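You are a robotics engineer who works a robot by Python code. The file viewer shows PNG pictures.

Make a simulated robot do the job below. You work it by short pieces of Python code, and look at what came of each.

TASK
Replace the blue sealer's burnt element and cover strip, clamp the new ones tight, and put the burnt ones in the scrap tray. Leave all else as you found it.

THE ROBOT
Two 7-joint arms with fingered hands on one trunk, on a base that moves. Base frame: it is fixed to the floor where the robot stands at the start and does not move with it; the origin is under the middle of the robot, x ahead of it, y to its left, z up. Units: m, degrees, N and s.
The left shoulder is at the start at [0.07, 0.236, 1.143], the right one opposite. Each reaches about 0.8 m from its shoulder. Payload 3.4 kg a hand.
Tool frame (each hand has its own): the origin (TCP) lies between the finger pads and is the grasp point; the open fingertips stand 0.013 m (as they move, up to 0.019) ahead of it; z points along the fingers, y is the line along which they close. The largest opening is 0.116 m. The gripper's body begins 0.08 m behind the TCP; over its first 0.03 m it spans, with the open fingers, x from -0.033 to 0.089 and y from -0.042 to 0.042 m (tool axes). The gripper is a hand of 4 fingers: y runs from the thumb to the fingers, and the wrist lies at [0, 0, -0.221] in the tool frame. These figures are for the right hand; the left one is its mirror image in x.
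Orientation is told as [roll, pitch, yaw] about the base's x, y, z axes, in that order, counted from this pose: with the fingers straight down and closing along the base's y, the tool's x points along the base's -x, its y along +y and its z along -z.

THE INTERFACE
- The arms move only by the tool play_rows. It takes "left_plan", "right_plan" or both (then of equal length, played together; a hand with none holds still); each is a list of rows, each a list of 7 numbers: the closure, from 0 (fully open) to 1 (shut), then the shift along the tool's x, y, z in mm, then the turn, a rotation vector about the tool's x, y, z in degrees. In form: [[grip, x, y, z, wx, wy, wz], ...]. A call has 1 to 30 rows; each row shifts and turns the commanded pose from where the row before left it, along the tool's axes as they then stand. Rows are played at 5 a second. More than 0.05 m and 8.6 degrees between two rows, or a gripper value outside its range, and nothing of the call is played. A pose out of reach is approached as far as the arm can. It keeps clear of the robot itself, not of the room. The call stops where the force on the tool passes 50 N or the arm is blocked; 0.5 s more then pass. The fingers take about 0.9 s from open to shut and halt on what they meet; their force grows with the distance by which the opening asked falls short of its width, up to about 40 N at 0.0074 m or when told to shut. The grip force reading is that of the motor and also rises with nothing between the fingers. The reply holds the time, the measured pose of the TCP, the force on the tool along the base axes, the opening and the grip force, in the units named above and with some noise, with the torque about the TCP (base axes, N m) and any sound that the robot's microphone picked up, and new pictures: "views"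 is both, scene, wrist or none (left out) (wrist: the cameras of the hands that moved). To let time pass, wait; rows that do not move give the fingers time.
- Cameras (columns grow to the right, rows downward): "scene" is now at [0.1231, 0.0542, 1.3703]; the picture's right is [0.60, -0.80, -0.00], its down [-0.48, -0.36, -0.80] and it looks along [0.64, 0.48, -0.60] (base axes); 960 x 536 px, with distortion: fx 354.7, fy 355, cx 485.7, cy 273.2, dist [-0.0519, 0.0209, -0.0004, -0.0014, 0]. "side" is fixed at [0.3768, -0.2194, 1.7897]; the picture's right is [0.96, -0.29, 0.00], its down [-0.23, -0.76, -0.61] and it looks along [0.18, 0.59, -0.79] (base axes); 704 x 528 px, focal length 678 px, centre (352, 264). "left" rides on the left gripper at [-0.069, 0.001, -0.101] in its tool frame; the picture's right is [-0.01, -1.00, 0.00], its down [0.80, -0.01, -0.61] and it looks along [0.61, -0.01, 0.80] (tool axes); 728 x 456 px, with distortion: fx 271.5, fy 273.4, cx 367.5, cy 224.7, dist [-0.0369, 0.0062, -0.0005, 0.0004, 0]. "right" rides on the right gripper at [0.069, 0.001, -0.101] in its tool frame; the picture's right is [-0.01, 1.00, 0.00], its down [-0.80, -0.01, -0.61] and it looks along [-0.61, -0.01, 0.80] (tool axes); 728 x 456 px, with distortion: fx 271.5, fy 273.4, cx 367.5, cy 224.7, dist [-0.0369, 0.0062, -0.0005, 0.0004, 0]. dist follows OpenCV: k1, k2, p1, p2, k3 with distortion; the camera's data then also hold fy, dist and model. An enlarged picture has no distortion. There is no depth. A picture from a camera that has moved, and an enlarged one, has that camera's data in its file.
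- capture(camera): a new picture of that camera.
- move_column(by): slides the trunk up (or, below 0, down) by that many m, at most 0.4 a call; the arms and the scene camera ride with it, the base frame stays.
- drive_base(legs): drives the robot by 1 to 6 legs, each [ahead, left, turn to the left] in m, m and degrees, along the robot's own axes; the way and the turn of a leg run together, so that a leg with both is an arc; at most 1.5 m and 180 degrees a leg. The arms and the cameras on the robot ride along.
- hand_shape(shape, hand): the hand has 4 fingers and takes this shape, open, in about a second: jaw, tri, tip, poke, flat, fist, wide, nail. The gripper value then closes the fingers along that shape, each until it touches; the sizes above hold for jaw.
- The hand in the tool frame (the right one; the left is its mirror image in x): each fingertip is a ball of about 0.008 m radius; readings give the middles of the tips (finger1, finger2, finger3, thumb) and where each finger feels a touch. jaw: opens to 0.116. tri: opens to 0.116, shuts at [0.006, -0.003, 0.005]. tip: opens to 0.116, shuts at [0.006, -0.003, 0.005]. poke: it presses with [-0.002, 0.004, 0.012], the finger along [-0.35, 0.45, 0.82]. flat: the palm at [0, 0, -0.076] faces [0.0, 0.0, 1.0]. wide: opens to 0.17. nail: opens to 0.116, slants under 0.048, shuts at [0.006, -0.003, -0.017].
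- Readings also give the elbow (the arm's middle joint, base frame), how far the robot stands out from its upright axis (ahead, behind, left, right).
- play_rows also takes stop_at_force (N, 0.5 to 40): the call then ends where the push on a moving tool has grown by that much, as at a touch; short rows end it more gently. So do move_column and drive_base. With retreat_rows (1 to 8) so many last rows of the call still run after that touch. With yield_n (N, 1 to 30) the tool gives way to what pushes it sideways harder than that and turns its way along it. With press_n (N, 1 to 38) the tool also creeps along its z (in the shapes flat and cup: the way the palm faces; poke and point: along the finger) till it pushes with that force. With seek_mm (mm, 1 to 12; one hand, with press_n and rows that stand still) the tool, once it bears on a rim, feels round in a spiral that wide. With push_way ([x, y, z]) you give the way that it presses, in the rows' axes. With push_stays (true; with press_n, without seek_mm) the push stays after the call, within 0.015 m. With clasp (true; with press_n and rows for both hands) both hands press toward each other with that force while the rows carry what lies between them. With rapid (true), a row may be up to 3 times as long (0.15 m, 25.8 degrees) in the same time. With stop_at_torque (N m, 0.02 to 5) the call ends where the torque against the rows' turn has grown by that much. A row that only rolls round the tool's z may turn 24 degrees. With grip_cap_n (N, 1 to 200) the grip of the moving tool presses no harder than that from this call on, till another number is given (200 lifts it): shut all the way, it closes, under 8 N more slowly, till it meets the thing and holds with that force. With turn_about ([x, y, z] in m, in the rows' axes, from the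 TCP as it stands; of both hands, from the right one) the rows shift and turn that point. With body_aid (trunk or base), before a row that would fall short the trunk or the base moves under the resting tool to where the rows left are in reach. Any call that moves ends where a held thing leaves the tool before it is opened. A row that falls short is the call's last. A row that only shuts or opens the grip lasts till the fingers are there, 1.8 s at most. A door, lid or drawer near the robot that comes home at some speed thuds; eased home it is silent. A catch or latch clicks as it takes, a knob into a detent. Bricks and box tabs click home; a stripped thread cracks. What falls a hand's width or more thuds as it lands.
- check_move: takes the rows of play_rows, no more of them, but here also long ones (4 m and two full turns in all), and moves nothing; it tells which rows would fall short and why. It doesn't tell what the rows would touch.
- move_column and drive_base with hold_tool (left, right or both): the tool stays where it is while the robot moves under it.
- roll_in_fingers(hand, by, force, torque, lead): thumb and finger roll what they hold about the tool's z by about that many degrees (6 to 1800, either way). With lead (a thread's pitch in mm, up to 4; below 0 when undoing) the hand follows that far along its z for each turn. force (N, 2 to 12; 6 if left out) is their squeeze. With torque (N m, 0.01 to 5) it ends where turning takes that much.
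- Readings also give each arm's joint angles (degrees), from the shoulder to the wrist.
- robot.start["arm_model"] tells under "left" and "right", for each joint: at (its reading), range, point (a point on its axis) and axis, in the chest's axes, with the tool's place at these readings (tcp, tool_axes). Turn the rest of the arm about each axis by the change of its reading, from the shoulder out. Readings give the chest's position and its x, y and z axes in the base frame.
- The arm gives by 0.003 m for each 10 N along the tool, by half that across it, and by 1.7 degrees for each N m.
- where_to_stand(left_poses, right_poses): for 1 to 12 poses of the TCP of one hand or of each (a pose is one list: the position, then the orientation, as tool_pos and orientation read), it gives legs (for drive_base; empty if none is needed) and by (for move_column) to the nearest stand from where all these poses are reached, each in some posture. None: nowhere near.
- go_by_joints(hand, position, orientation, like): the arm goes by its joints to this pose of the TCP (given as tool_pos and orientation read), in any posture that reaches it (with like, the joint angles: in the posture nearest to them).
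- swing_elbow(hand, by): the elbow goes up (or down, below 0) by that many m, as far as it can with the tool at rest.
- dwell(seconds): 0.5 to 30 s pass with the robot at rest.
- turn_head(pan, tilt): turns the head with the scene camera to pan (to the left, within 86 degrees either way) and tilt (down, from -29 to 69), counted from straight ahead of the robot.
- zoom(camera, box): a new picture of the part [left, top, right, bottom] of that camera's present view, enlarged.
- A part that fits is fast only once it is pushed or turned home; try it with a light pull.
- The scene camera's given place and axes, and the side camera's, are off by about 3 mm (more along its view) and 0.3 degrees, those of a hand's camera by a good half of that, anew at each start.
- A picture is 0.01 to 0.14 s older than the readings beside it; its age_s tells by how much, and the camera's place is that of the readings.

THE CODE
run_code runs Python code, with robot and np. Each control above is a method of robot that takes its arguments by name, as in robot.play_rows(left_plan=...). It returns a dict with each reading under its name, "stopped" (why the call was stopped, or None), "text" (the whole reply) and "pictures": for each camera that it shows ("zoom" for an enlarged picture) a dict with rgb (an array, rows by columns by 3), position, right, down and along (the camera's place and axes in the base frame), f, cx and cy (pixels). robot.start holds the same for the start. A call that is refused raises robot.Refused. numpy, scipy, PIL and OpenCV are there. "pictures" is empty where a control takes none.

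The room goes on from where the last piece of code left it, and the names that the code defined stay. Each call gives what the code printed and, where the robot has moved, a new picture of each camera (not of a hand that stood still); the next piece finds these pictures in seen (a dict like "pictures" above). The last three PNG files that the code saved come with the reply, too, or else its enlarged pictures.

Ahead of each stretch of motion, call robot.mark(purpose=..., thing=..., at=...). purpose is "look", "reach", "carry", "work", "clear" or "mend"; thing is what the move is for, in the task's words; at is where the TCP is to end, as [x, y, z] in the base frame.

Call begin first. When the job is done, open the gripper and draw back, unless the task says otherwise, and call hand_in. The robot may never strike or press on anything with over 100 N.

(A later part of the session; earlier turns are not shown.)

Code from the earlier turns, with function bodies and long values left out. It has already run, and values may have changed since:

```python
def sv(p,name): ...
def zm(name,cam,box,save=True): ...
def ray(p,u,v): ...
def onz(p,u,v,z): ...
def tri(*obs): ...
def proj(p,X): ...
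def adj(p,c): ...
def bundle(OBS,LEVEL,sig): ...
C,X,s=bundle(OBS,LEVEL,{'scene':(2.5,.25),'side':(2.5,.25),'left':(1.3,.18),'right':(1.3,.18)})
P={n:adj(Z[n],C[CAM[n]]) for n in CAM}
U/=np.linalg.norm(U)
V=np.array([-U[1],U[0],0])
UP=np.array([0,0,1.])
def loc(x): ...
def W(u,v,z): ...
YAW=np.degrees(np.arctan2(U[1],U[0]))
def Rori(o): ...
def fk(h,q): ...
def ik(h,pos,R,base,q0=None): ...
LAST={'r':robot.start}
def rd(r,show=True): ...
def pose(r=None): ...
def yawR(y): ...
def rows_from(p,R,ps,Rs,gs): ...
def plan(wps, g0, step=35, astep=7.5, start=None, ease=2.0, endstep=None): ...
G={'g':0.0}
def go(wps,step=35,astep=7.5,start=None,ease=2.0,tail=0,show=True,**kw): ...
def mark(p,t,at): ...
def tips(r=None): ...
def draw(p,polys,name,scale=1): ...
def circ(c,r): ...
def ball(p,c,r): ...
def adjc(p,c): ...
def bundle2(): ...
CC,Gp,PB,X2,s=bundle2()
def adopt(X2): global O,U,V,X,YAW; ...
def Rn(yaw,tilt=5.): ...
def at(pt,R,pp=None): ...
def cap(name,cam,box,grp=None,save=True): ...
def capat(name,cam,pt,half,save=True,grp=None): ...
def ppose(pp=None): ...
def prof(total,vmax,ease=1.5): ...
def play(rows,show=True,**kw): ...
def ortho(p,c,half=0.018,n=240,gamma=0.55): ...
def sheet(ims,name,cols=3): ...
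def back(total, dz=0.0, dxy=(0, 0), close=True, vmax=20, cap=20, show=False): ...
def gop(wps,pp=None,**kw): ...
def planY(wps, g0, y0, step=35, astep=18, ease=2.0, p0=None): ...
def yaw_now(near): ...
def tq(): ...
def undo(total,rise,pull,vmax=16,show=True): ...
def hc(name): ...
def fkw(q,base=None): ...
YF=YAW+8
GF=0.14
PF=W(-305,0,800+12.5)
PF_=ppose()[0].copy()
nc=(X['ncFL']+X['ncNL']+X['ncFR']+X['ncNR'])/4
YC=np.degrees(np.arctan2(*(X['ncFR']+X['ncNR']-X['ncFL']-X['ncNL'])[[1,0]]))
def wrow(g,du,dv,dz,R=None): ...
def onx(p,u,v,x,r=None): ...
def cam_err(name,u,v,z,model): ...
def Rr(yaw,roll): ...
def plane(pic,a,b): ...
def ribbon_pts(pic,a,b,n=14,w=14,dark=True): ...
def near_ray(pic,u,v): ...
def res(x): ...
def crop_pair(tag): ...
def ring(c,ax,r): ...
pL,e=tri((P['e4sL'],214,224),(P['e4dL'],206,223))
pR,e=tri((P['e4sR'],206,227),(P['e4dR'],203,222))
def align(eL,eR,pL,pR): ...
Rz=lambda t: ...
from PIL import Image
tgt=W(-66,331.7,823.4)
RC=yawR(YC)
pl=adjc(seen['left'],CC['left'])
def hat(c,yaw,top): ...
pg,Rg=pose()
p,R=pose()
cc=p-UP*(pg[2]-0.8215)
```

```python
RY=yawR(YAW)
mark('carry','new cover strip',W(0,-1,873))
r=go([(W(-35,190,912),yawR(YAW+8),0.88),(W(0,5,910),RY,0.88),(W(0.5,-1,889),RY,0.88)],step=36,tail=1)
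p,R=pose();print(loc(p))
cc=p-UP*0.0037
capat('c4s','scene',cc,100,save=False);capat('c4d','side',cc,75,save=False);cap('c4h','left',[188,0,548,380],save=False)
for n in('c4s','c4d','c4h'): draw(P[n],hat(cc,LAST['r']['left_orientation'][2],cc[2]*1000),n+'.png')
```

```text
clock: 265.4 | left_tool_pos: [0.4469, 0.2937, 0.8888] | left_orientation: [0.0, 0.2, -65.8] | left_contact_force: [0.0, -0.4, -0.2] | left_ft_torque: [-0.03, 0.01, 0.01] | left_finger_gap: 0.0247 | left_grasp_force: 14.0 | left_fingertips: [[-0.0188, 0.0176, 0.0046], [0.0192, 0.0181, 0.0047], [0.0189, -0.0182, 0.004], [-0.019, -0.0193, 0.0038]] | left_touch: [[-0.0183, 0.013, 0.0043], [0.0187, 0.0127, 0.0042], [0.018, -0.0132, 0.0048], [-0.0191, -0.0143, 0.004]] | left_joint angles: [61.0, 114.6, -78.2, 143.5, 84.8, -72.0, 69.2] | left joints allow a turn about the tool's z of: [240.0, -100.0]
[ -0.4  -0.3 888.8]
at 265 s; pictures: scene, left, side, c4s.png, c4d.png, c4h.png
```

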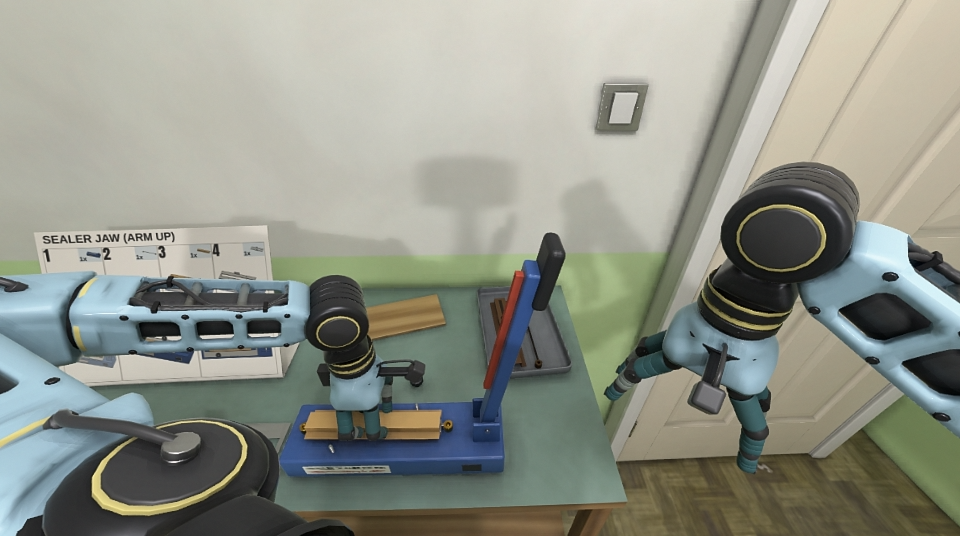

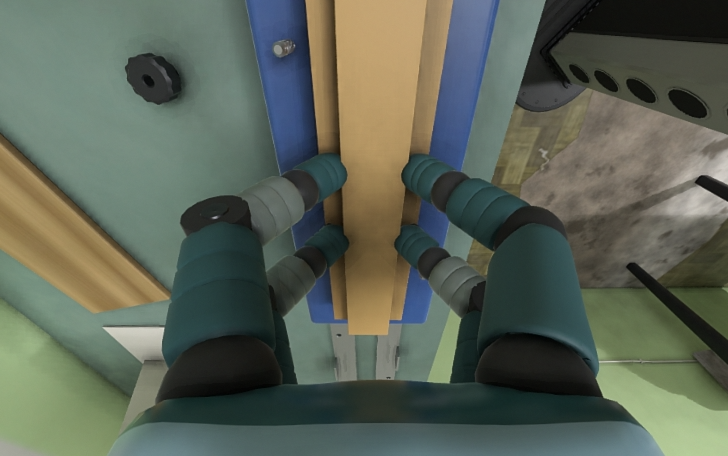

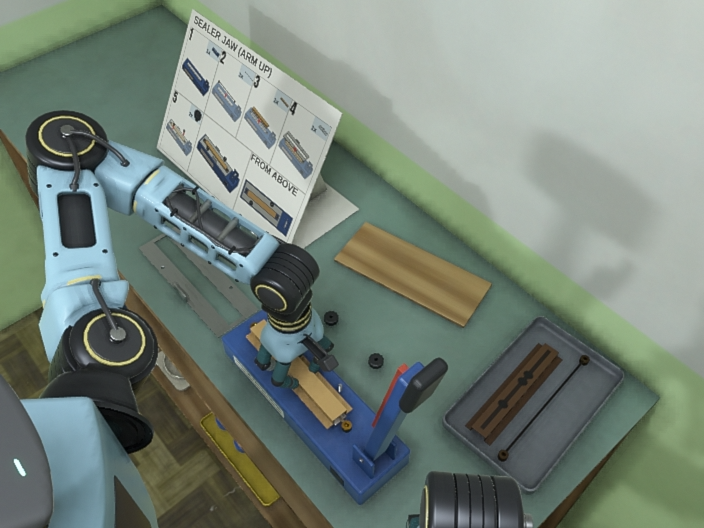

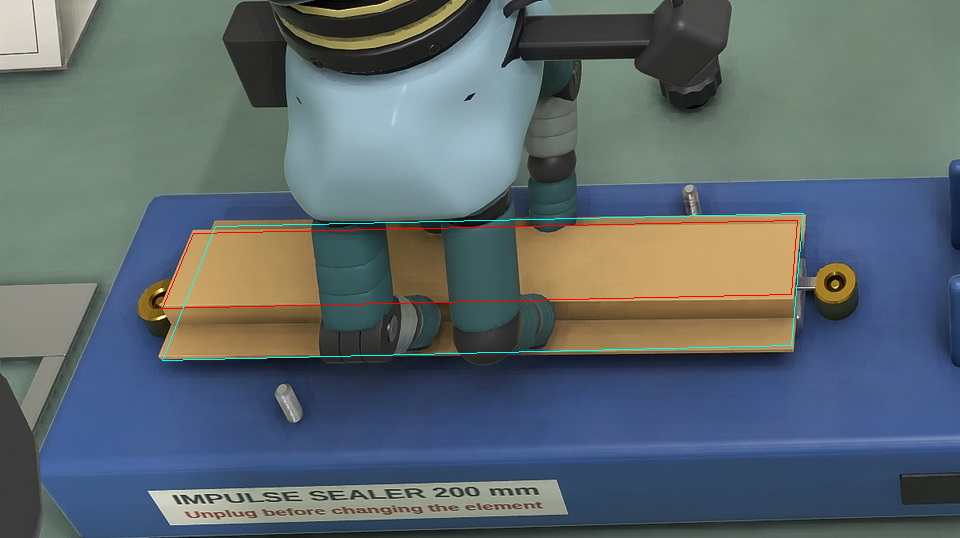

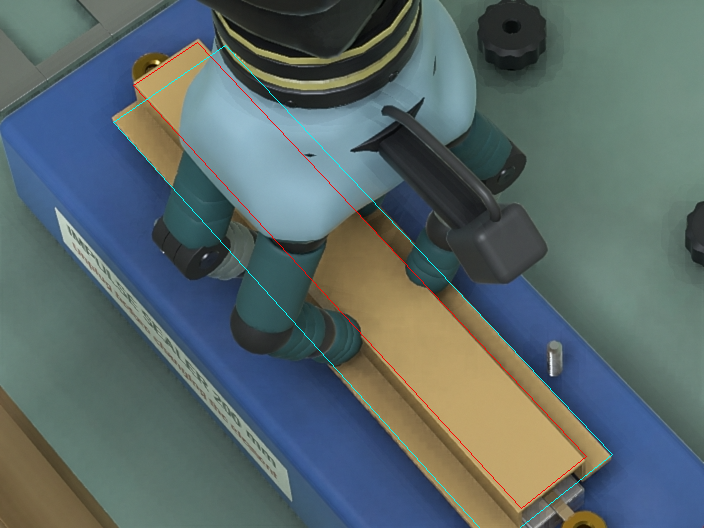

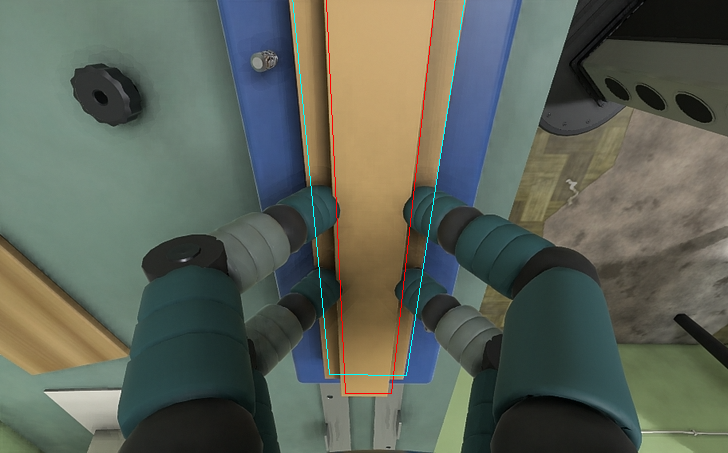

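```python
ims=[]
for nm,cam,pt,half in(('c5sL','scene',W(-103,0,878),32),('c5sR','scene',W(103,0,878),32),('c5dL','side',W(-103,0,878),28),('c5dR','side',W(103,0,878),28)):
    q=capat(nm,cam,pt,half,save=False);h,w=q['rgb'].shape[:2];u,v=proj(q,pt);x0=int(np.clip(u-250,0,w-500));y0=int(np.clip(v-250,0,h-500))
    q=dict(q);q['rgb']=q['rgb'][y0:y0+500,x0:x0+500].copy();q['cx']-=x0;q['cy']-=y0;P[nm]=q
    draw(q,hat(W(0,0,0),YAW,885.1)+[(circ(pL+UP*0.0005,0.009),'lime'),(circ(pR+UP*0.0005,0.009),'lime')],'t.png');ims.append(np.array(Image.open('t.png')))
import os;os.remove('t.png')
sheet(ims,'c5.png',2)
```

```text
at 265 s; pictures: c5.png
```

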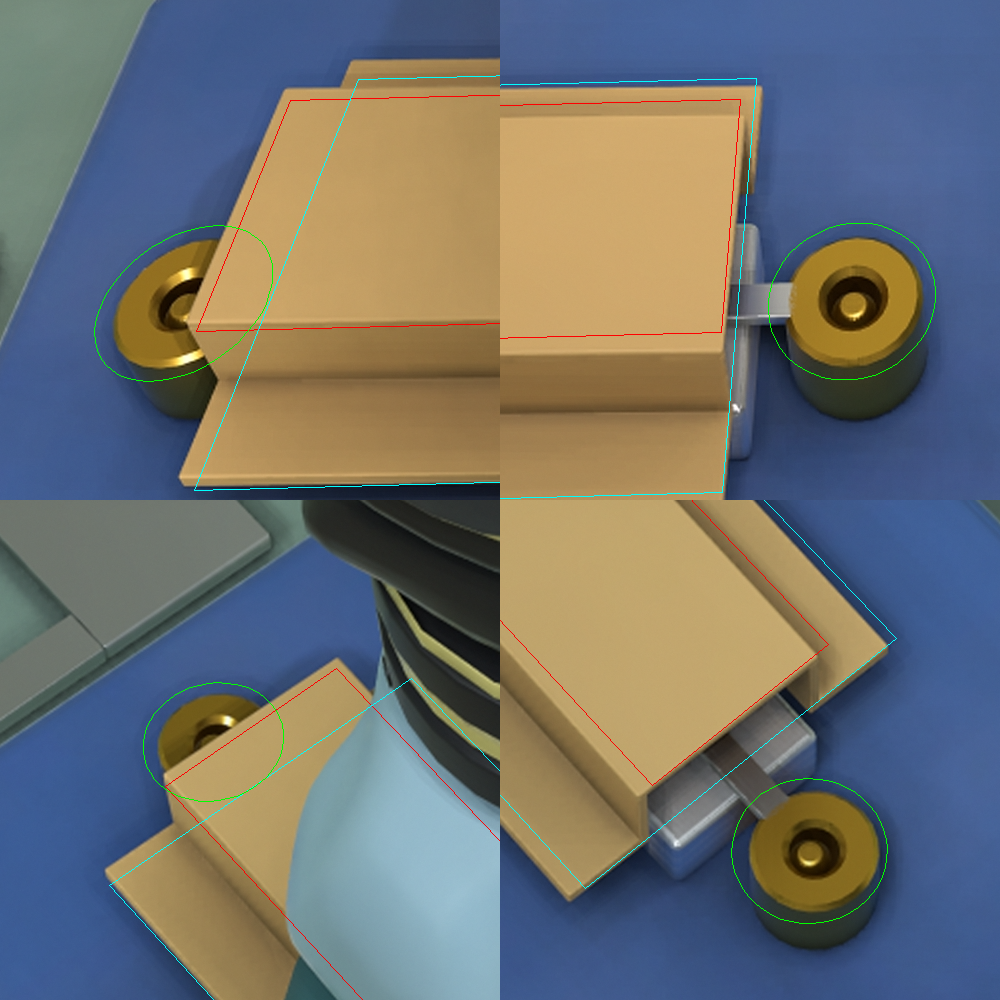

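```python
cLf=tri((P['c5sL'],284,89),(P['c5dL'],337,158));cLn=tri((P['c5sL'],186,321),(P['c5dL'],164,276))
cRf=tri((P['c5sR'],243,116),(P['c5dR'],318,158));cRn=tri((P['c5sR'],223,350),(P['c5dR'],141,294))
for c in(cLf,cLn,cRf,cRn):print(loc(c[0]),c[1])
qL=tri((P['c5sR'],353,304),(P['c5dR'],309,352));print(loc(qL[0]),qL[1])
a,d=align((cLf[0]+cLn[0])/2,(cRf[0]+cRn[0])/2,pL,pR);print(a,d@U*1000,d@V*1000)
```

```text
[-102.2   14.   886.2] [np.float64(0.0), np.float64(0.0)]
[-102.3  -12.8  886.3] [np.float64(0.1), np.float64(0.1)]
[101.9  11.3 885. ] [np.float64(0.0), np.float64(0.0)]
[101.7 -15.2 885.3] [np.float64(0.2), np.float64(0.2)]
[113.1   0.1 867. ] [np.float64(0.1), np.float64(0.1)]
0.6711862455411028 0.0365128090258922 0.9566427731148139
at 265 s; pictures: none, as the robot has not moved
```

```python
p,R=pose()
r1=wrow(0.88,0,0.8,-1.5);r1[6]=-0.67
mark('carry','new cover strip',p-UP*0.016)
r=play([r1,wrow(0.88,0,0,-2),wrow(0.88,0,0,-3),wrow(0.88,0,0,-3.2),wrow(0.88,0,0,-3.2),wrow(0.88,0,0,-2.2),wrow(0.88,0,0,-1.0)])
print(loc(pose()[0]))
def ends(tag,top,z=866):
    ims=[]
    for nm,cam,pt,half in((tag+'sL','scene',W(-103,0,z),32),(tag+'sR','scene',W(103,0,z),32),(tag+'dL','side',W(-103,0,z),28),(tag+'dR','side',W(103,0,z),28)):
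        q=capat(nm,cam,pt,half,save=False);h,w=q['rgb'].shape[:2];u,v=proj(q,pt);x0=int(np.clip(u-250,0,w-500));y0=int(np.clip(v-250,0,h-500))
        q=dict(q);q['rgb']=q['rgb'][y0:y0+500,x0:x0+500].copy();q['cx']-=x0;q['cy']-=y0;P[nm]=q
        draw(q,hat(W(0,0,0),YAW,top),'t.png');ims.append(np.array(Image.open('t.png')))
    os.remove('t.png');sheet(ims,tag+'.png',2)
ends('c6',869.4)
```

```text
clock: 267.1 | left_tool_pos: [0.4473, 0.2929, 0.8708] | left_orientation: [-0.2, 0.2, -65.0] | left_contact_force: [-1.3, -0.6, 1.7] | left_ft_torque: [0.05, -0.02, 0.0] | left_finger_gap: 0.0247 | left_grasp_force: 14.3 | left_fingertips: [[-0.0188, 0.0176, 0.0046], [0.0192, 0.0181, 0.0047], [0.0189, -0.0182, 0.004], [-0.019, -0.0193, 0.0038]] | left_touch: [[-0.019, 0.0139, 0.0054], [0.019, 0.0137, 0.0047], [0.0187, -0.0145, 0.0049], [-0.0196, -0.0139, 0.0044]] | left_joint angles: [59.1, 112.8, -80.3, 142.4, 81.7, -69.4, 71.1] | left joints allow a turn about the tool's z of: [240.0, -100.0]
[  0.5  -0.3 870.8]
at 267 s; pictures: scene, left, side, c6.png
```

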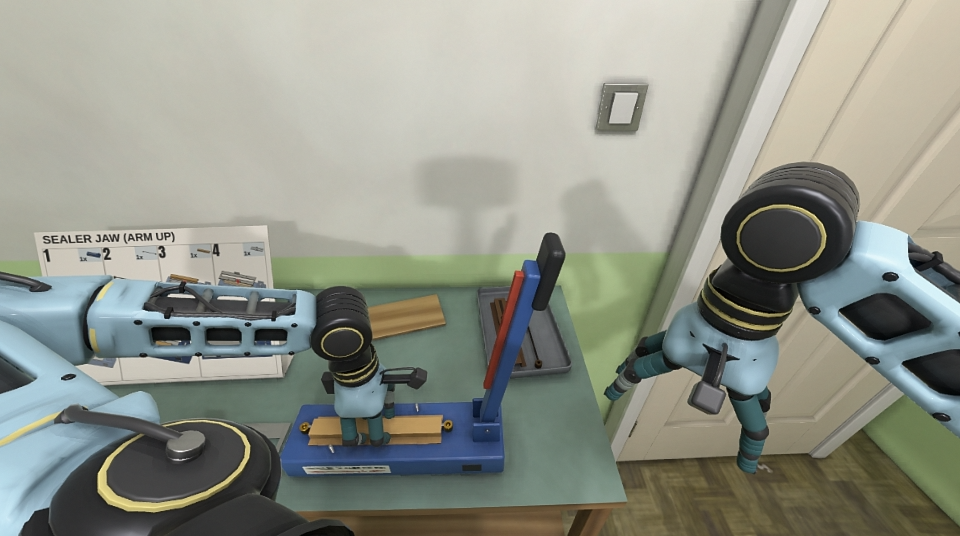

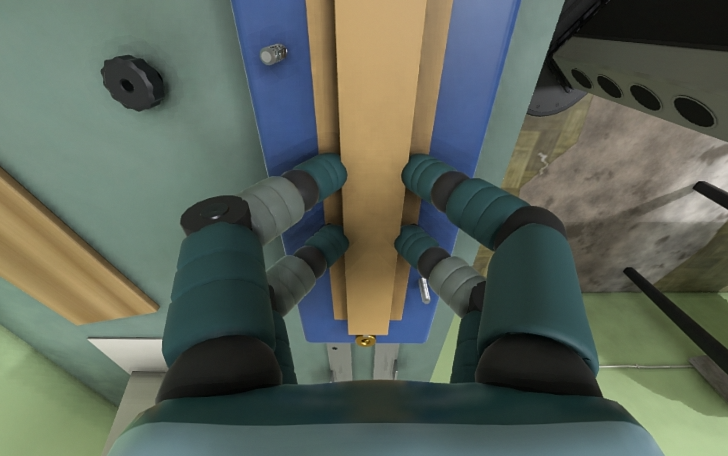

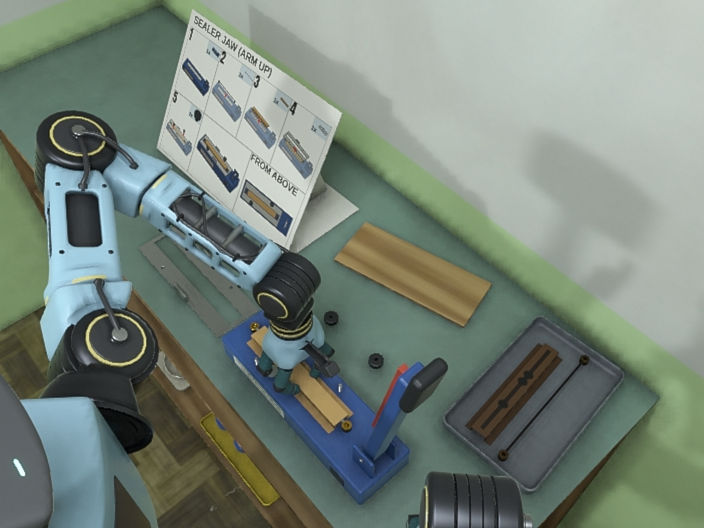

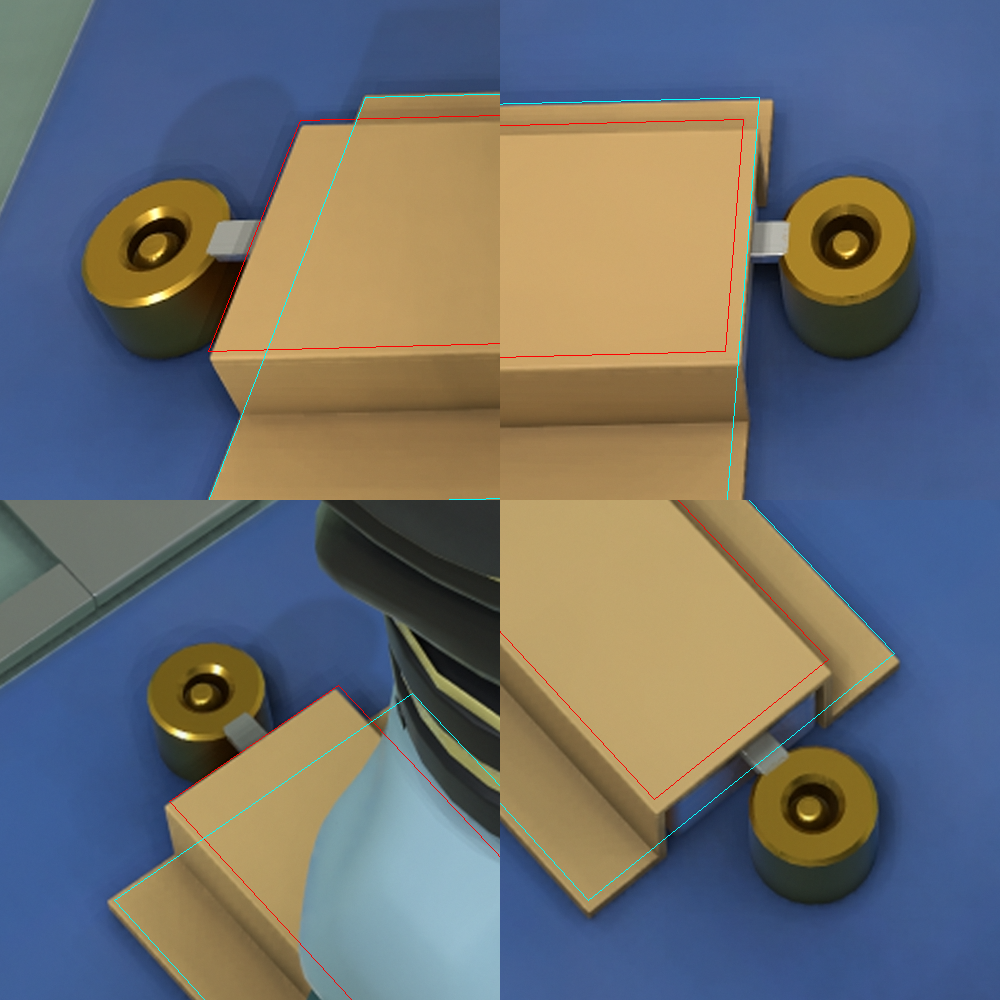

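```python
for c in(tri((P['c6sL'],301,125),(P['c6dL'],335,188)),tri((P['c6sL'],209,356),(P['c6dL'],165,306)),tri((P['c6sR'],258,129),(P['c6dR'],331,174)),tri((P['c6sR'],241,363),(P['c6dR'],158,313))):print(loc(c[0]),c[1])
print(loc(PF_),YF)
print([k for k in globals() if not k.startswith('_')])
```

```text
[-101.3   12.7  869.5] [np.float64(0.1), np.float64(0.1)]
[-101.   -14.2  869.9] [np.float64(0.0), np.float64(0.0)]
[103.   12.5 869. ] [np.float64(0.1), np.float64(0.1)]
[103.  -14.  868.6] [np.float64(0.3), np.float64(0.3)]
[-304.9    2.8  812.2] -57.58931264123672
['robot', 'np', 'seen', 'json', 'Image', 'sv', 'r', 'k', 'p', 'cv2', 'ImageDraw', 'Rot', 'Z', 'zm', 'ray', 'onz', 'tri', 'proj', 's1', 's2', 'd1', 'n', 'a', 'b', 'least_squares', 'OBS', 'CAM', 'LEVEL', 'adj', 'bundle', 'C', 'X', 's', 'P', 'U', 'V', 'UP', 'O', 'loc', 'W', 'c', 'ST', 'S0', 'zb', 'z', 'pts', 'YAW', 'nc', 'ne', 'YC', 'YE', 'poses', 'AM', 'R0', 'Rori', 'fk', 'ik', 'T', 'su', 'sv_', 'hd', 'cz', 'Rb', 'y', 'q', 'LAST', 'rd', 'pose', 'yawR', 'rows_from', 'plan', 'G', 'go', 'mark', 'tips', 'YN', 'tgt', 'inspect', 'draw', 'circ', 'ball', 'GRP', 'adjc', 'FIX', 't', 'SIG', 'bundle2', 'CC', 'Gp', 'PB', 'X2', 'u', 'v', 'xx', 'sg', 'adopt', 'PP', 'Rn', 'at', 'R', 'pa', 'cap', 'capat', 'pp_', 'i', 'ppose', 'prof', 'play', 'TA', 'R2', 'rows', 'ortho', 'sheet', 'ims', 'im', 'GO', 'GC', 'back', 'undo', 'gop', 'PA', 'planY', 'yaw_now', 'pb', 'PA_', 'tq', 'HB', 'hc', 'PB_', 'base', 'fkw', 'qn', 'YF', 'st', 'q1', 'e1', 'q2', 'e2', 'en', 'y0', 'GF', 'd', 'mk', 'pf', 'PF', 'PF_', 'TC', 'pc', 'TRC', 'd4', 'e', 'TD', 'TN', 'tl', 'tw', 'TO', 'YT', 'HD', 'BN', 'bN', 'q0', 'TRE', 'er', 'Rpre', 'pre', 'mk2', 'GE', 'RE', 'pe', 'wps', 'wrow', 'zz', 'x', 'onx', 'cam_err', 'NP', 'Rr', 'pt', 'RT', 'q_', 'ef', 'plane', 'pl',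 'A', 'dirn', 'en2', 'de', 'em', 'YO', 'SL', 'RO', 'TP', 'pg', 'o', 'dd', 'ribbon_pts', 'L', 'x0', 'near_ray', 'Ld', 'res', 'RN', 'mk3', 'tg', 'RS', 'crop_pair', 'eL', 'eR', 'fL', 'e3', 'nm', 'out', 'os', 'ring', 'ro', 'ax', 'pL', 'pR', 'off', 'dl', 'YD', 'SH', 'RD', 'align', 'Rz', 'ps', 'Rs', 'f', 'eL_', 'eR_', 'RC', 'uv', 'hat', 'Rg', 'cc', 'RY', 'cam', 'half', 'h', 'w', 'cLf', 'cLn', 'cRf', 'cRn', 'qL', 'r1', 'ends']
at 267 s; pictures: none, as the robot has not moved
```

```python
r=play([wrow(0.88,-0.6,0.9,0.2),[0.72,0,0,0,0,0,0]],show=False)
mark('clear','new cover strip',W(0,0,935))
r=play([wrow(0.70,0,0,5),wrow(0.62,0,0,14),wrow(0.5,-2,0,22),wrow(0.42,-4,0,17),wrow(0.4,-2,0,6)])
print(loc(pose()[0]))
ends('c7',869.4)
```

```text
clock: 269.9 | left_tool_pos: [0.4466, 0.3016, 0.9337] | left_orientation: [-0.1, 0.2, -65.0] | left_contact_force: [0.4, -0.1, 0.8] | left_ft_torque: [0.02, 0.0, -0.01] | left_finger_gap: 0.0677 | left_grasp_force: 0.0 | left_fingertips: [[-0.0191, 0.0423, 0.0053], [0.0192, 0.0424, 0.0041], [0.0181, -0.0414, 0.005], [-0.019, -0.0433, 0.0032]] | left_joint angles: [66.9, 118.8, -72.2, 144.1, 94.1, -79.7, 65.6] | left joints allow a turn about the tool's z of: [230.0, -100.0]
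[ -7.7   2.7 933.7]
at 270 s; pictures: scene, left, side, c7.png
```

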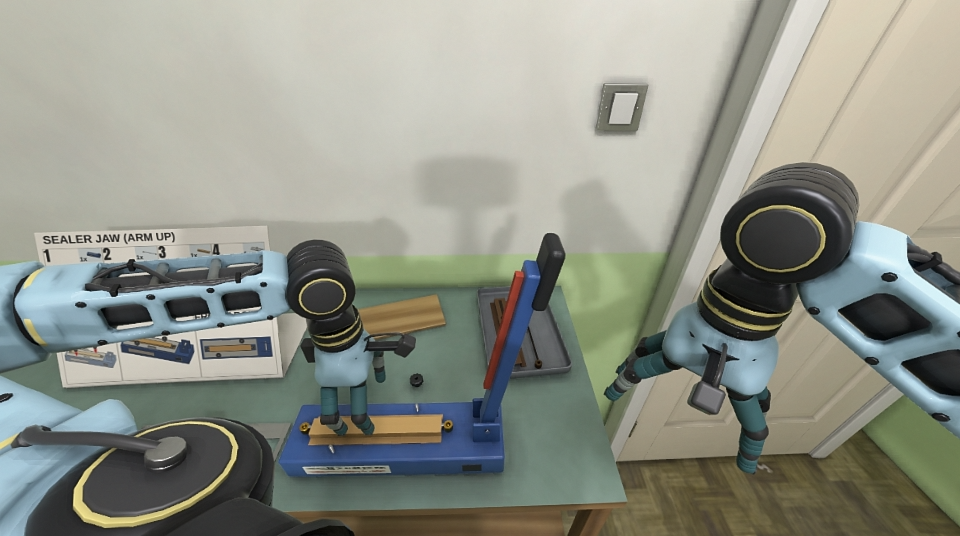

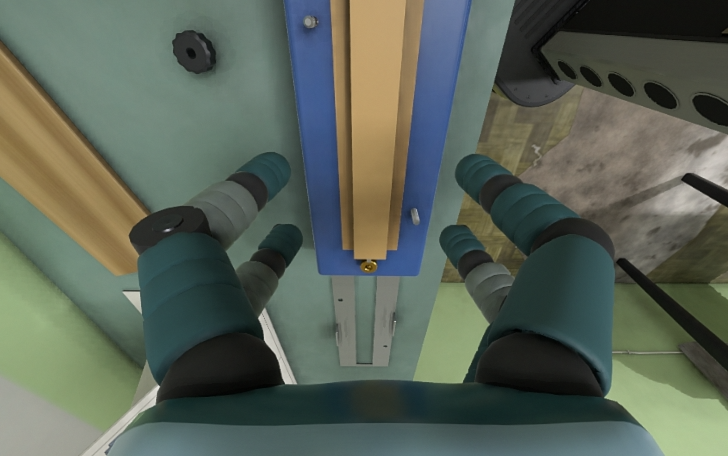

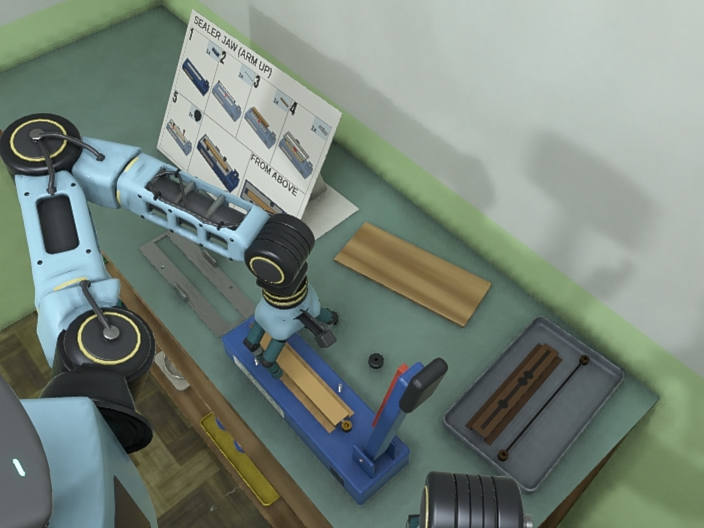

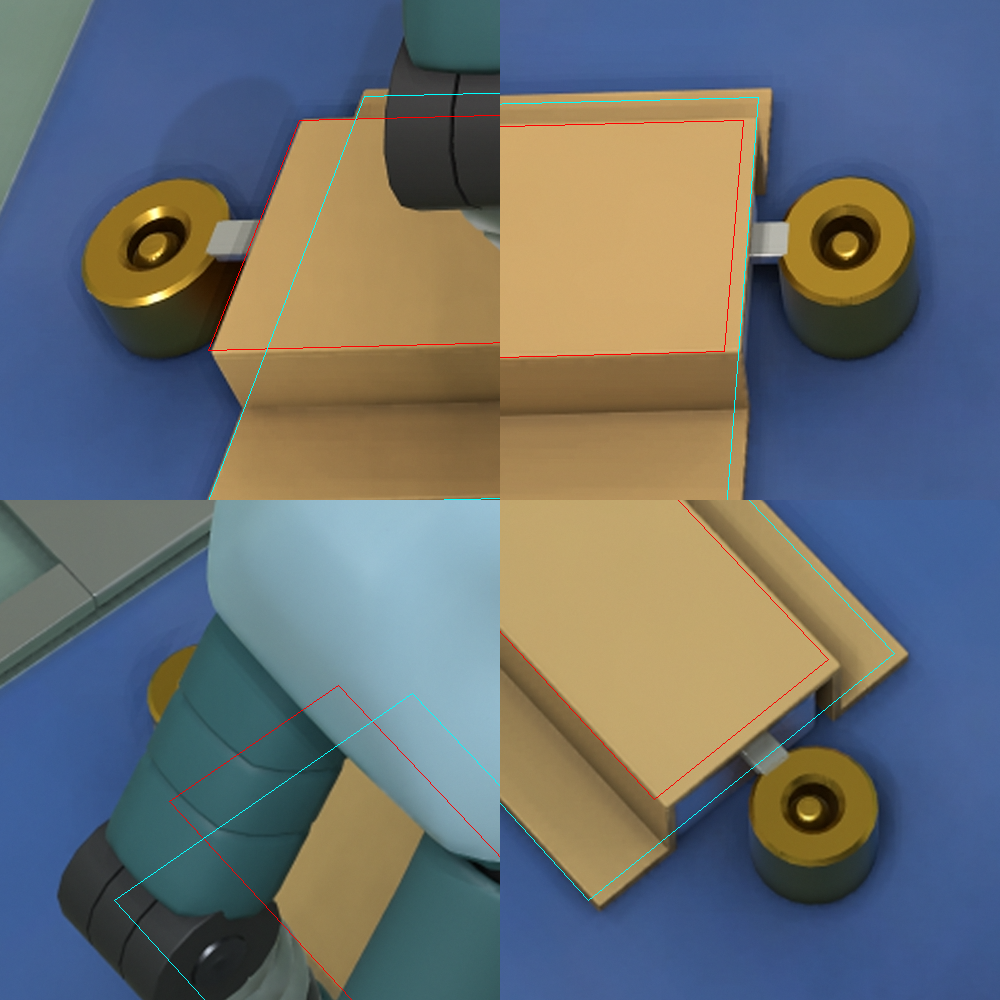

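```python
capat('f1d','side',W(-305,3,803),85);cap('f1h','left',[305,265,425,375])
print({k:loc(v).tolist() for k,v in X.items()} if isinstance(X,dict) else X)
print(loc(PF),GF)
```

```text
{'nutA': [-60.2, -34.0, 880.4], 'nutB': [60.2, 34.0, 880.3], 'sp1': [-38.1, 0.2, 869.4], 'sp2': [15.9, 0.3, 869.4], 'sp3': [32.2, 0.1, 869.4], 'cNL': [-101.9, -13.2, 869.4], 'cFL': [-102.0, 13.5, 869.2], 'dNL': [-94.3, -3.3, 869.5], 'dFL': [-93.9, 3.7, 869.4], 'eyeL': [-113.0, 0.4, 867.1], 'tFL': [-33.7, 42.1, 875.1], 'tFR': [3.7, 42.2, 875.2], 'tNL': [-3.6, -41.5, 875.1], 'tNR': [33.7, -41.0, 875.2], 'fNL': [-131.2, -42.5, 859.8], 'fNR': [131.1, -42.5, 859.8], 'pin': [174.8, -24.7, 888.0], 'neL': [-161.5, 243.0, 819.5], 'neR': [56.9, 303.5, 819.5], 'ncFL': [-167.8, 316.7, 821.5], 'ncNL': [-160.6, 291.0, 821.5], 'ncFR': [28.7, 372.7, 821.5], 'ncNR': [35.5, 346.4, 821.5], 'nfNL': [-158.4, 282.4, 807.9], 'nfNR': [38.7, 338.8, 807.8]}
[-305.    -0.   812.5] 0.14
at 270 s; pictures: f1d.png, f1h.png
```

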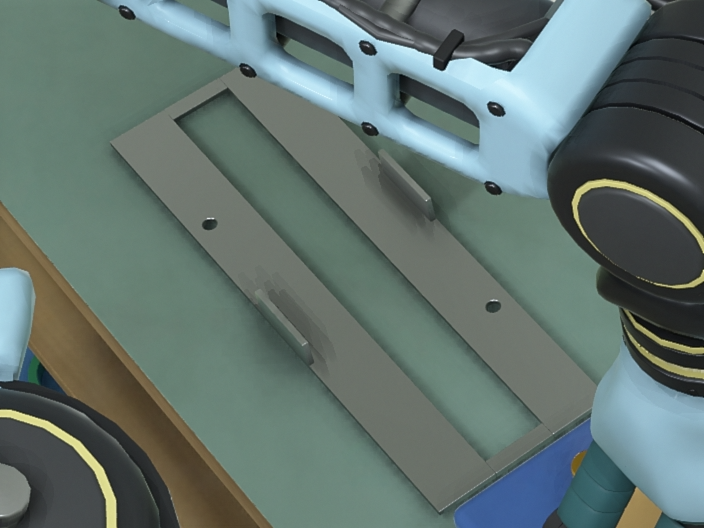

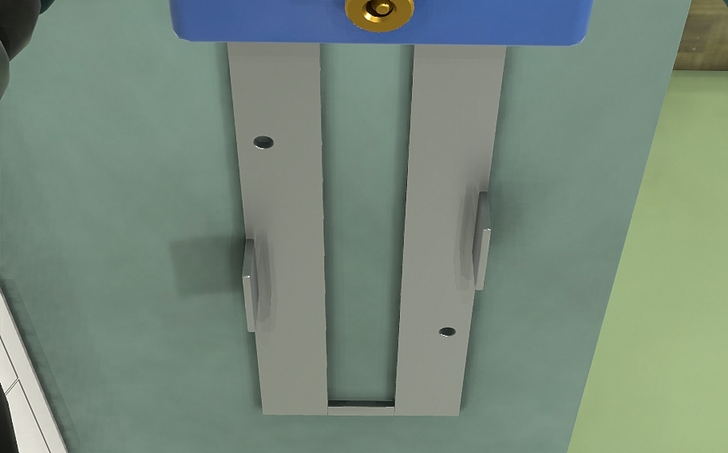

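```python
hA=tri((P['f1d'],209.5,223.5),(P['f1h'],447,331.5));hB=tri((P['f1d'],492.5,306.5),(P['f1h'],263,142.5))
print(loc(hA[0]),hA[1],loc(hB[0]),hB[1])
hA=onz(P['f1d'],209.5,223.5,0.8025);hB=onz(P['f1d'],492.5,306.5,0.8025);print(loc(hA),loc(hB),np.linalg.norm(hA-hB))
fc=(hA+hB)/2;fy=np.degrees(np.arctan2(*(hB-hA)[[1,0]]))-np.degrees(np.arctan2(68.2,120.3));print(loc(fc),fy-YAW)
mark('reach','clamp frame',W(-160,-134,934))
r=rd(robot.drive_base(legs=[[-0.105,-0.004,14.1]]));print(r['stopped'],r['robot x, y, heading'],r['chest position'],loc(pose()[0]),loc(np.array(r['right_tool_pos'])))
```

```text
[-366.   -31.3  803.2] [np.float64(0.8), np.float64(0.8)] [-245.9   37.2  803.1] [np.float64(0.9), np.float64(0.9)]
[-366.   -31.9  802.5] [-245.9   36.5  802.5] 0.1382428172392426
[-305.9    2.3  802.5] 0.10196758901703618
clock: 271.9 | left_tool_pos: [0.2561, 0.385, 0.9348] | left_orientation: [-0.3, 0.3, -50.8] | left_contact_force: [0.7, -0.6, -0.2] | left_ft_torque: [-0.02, -0.01, 0.01] | left_finger_gap: 0.0678 | left_grasp_force: 0.1 | left_fingertips: [[-0.0191, 0.0423, 0.0053], [0.0192, 0.0424, 0.0041], [0.0181, -0.0414, 0.005], [-0.019, -0.0433, 0.0032]] | left_joint angles: [66.8, 118.6, -72.2, 143.9, 94.1, -79.8, 65.7]
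None [-0.0011, -0.0034, 0.4] [0.0043, 0.0029, 1.1602] [-162.4 -136.3  934.8] [ 233.  -143.8 1055.8]
at 272 s; pictures: scene, right, left, side
```

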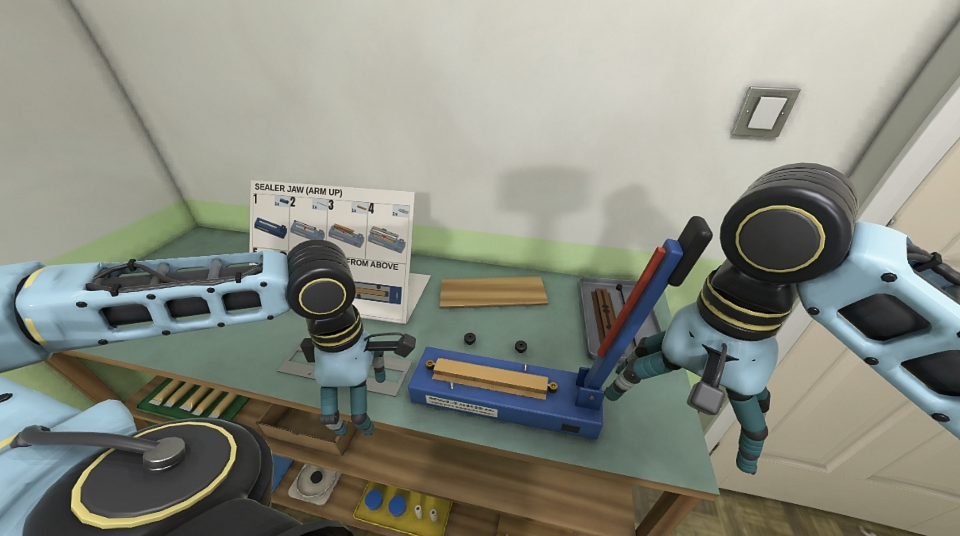

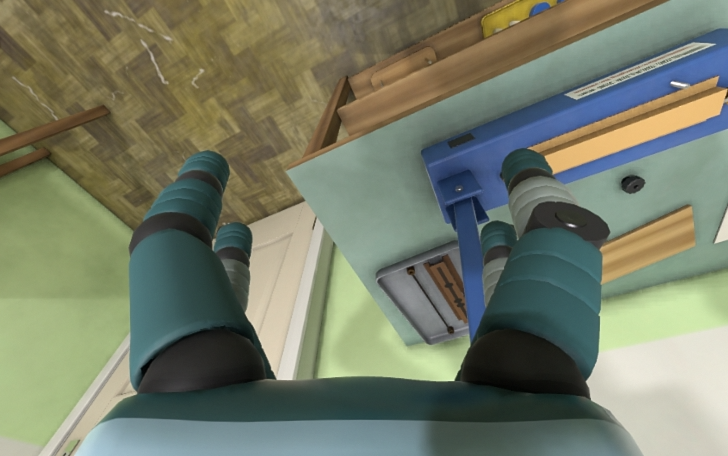

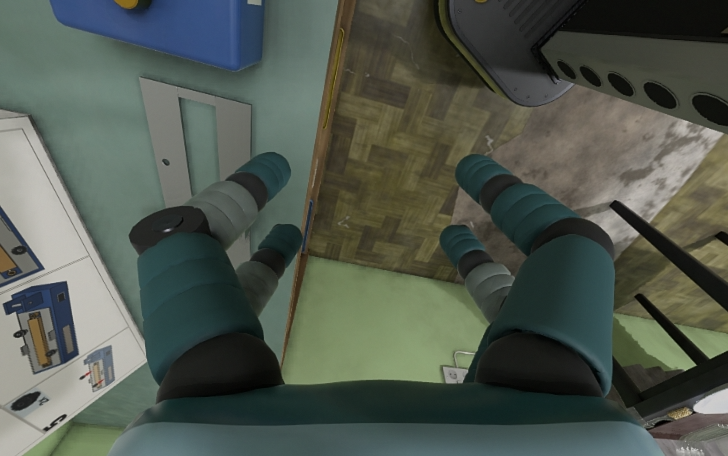

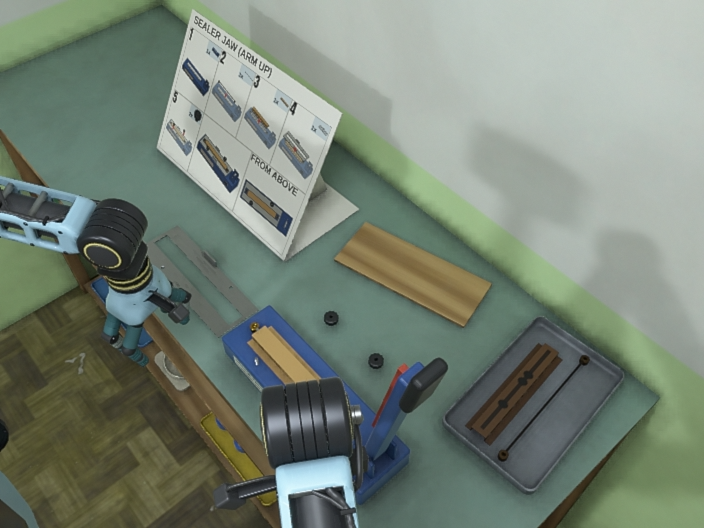

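```python
RF=yawR(YF);pf=W(-305.9,2.3,812.5)
mark('reach','clamp frame',at(pf,RF))
r=gop([(pf+UP*0.06-V*0.01,RF,0.16),(pf+UP*0.002,RF,0.14)],step=32,tail=1)
pp_,R=ppose();print(loc(pp_),[loc(t).tolist() for t in tips()])
def frm(c,yaw,top,roll=None):
    a=np.array([np.cos(np.radians(yaw)),np.sin(np.radians(yaw)),0]);b=np.cross(UP,a);c=np.array([c[0],c[1],top/1000])
    f=lambda u,v,z=0:c+(a*u+b*v+UP*z)/1000
    Q=lambda l,w:[f(l*s,w*t) for s,t in((1,1),(1,-1),(-1,-1),(-1,1),(1,1))]
    return [(Q(131.1,42.5),'red'),(Q(122.7,14.3),'red'),(circ(f(-60.15,-34.1),0.0035),'lime'),(circ(f(60.15,34.1),0.0035),'lime'),([f(-33.7,42,0),f(-33.7,42,15.3),f(3.7,42,15.3),f(3.7,42,0)],'cyan'),([f(33.7,-42,0),f(33.7,-42,15.3),f(-3.7,-42,15.3),f(-3.7,-42,0)],'cyan')]
capat('f2s','scene',fc,75,save=False);capat('f2d','side',fc,70,save=False);cap('f2h','left',[150,0,580,300],save=False)
for n in('f2s','f2d','f2h'): draw(P[n],frm(fc,YAW+0.1,802.5)+[([t],'yellow') for t in tips()],n+'.png')
```

```text
clock: 274.8 | left_tool_pos: [0.3133, 0.59, 0.818] | left_orientation: [0.1, 0.0, -57.5] | left_contact_force: [0.0, 1.5, 0.0] | left_ft_torque: [0.04, 0.01, 0.0] | left_finger_gap: 0.098 | left_grasp_force: 0.2 | left_fingertips: [[-0.0189, 0.0587, 0.0061], [0.019, 0.0578, 0.0049], [0.0184, -0.0586, 0.0046], [-0.0192, -0.0564, 0.0043]] | left_joint angles: [59.0, 101.7, -85.9, 92.8, 95.1, -63.3, 22.4] | left joints allow a turn about the tool's z of: [190.0, -150.0]
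[-306.6    3.2  813. ] [[-315.0, 61.3, 812.0], [-352.3, 55.0, 813.2], [-335.4, -60.1, 813.3], [-298.5, -52.7, 813.6]]
at 275 s; pictures: scene, left, side, f2s.png, f2d.png, f2h.png
```

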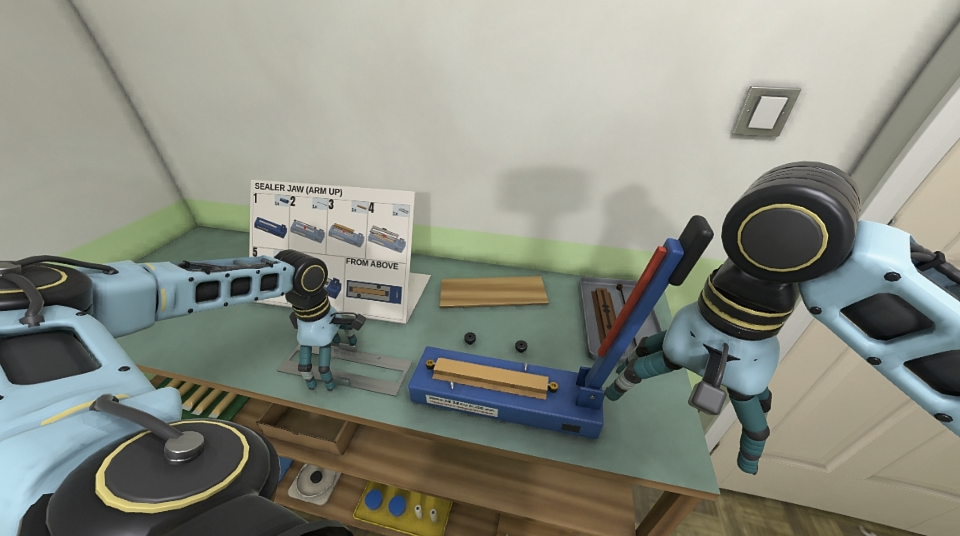

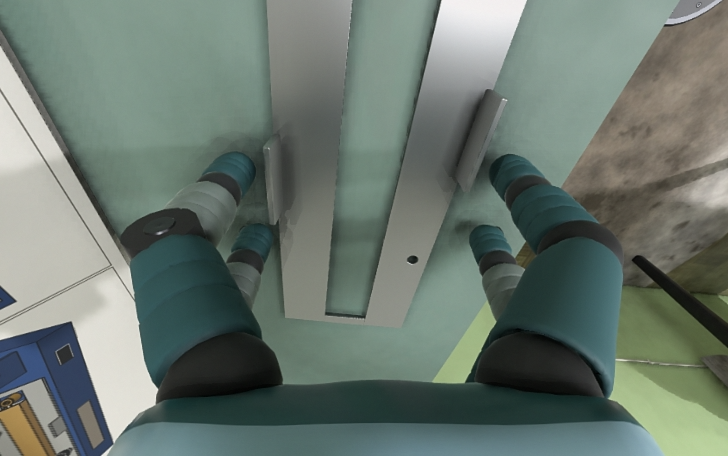

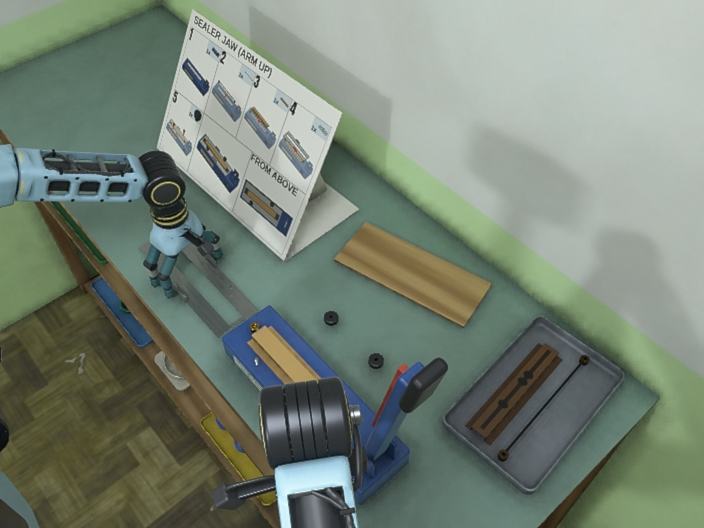

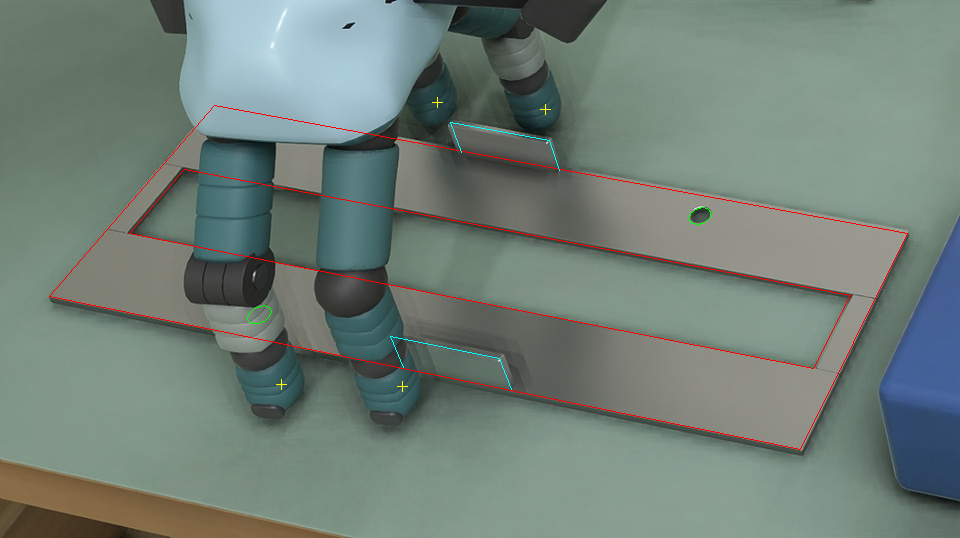

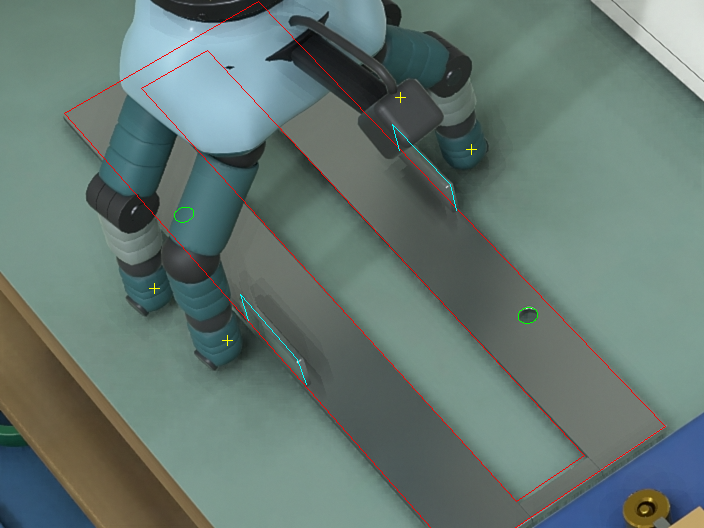

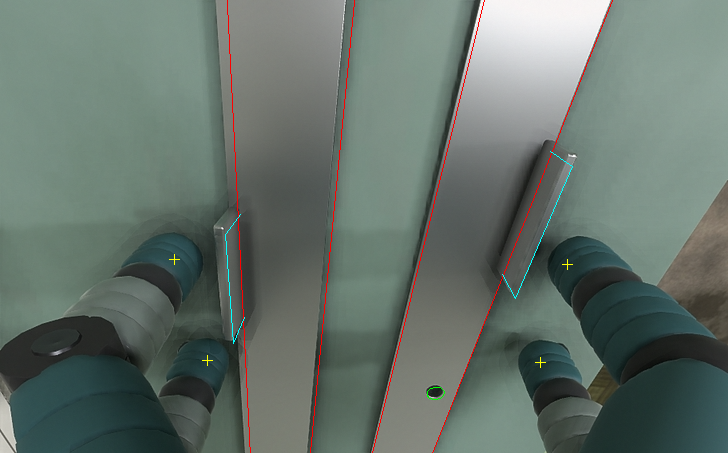

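```python
r=play([wrow(0.2,0,-0.4,-0.6),[0.42,0,0,0,0,0,0]],grip_cap_n=13)
pg,Rg=ppose();print(loc(pg))
mark('carry','clamp frame',at(pg+UP*0.09,RF))
r=play([wrow(0.42,0,0,2),wrow(0.42,-1,0,6),wrow(0.42,-1,0,14),wrow(0.42,0,0,22),wrow(0.42,0,0,22),wrow(0.42,1,0,16),wrow(0.42,1,0,8)])
pp_,R=ppose();print(loc(pp_))
c_=fc+(pp_-pg)
capat('f3s','scene',c_,90,save=False);capat('f3d','side',c_,85,save=False);cap('f3h','left',[150,0,580,340],save=False)
for n in('f3s','f3d','f3h'): draw(P[n],frm(c_,YAW+0.1,c_[2]*1000),n+'.png')
```

```text
clock: 276.5 | left_tool_pos: [0.3127, 0.5875, 0.818] | left_orientation: [0.2, 0.0, -57.7] | left_contact_force: [-1.0, -0.2, 0.2] | left_ft_torque: [0.06, -0.02, -0.06] | left_finger_gap: 0.0666 | left_grasp_force: 3.6 | left_fingertips: [[-0.0191, 0.0507, 0.0053], [0.0189, 0.0284, 0.0037], [0.0193, -0.0281, 0.0032], [-0.018, -0.0467, 0.0059]] | left_touch: [[-0.0182, 0.0445, 0.0053], -, -, [-0.0186, -0.0421, 0.0049]] | left_joint angles: [59.0, 101.8, -86.0, 93.2, 95.0, -63.2, 22.6] | left joints allow a turn about the tool's z of: [190.0, -150.0]
[-304.6    1.5  813. ]
clock: 278.6 | left_tool_pos: [0.3128, 0.5899, 0.9099] | left_orientation: [0.1, 0.0, -57.5] | left_contact_force: [0.3, 0.2, -3.6] | left_ft_torque: [0.05, 0.04, -0.02] | left_finger_gap: 0.0684 | left_grasp_force: 2.7 | left_fingertips: [[-0.0188, 0.0511, 0.0042], [0.0188, 0.0319, 0.0046], [0.0185, -0.0334, 0.0055], [-0.0179, -0.0467, 0.0044]] | left_touch: [[-0.0183, 0.0456, 0.0034], -, -, [-0.0191, -0.0418, 0.0036]] | left_joint angles: [62.5, 107.8, -74.6, 97.7, 96.5, -78.0, 22.6] | left joints allow a turn about the tool's z of: [190.0, -150.0]
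[-306.7    2.7  904.9]
at 279 s; pictures: scene, left, side, f3s.png, f3d.png, f3h.png
```

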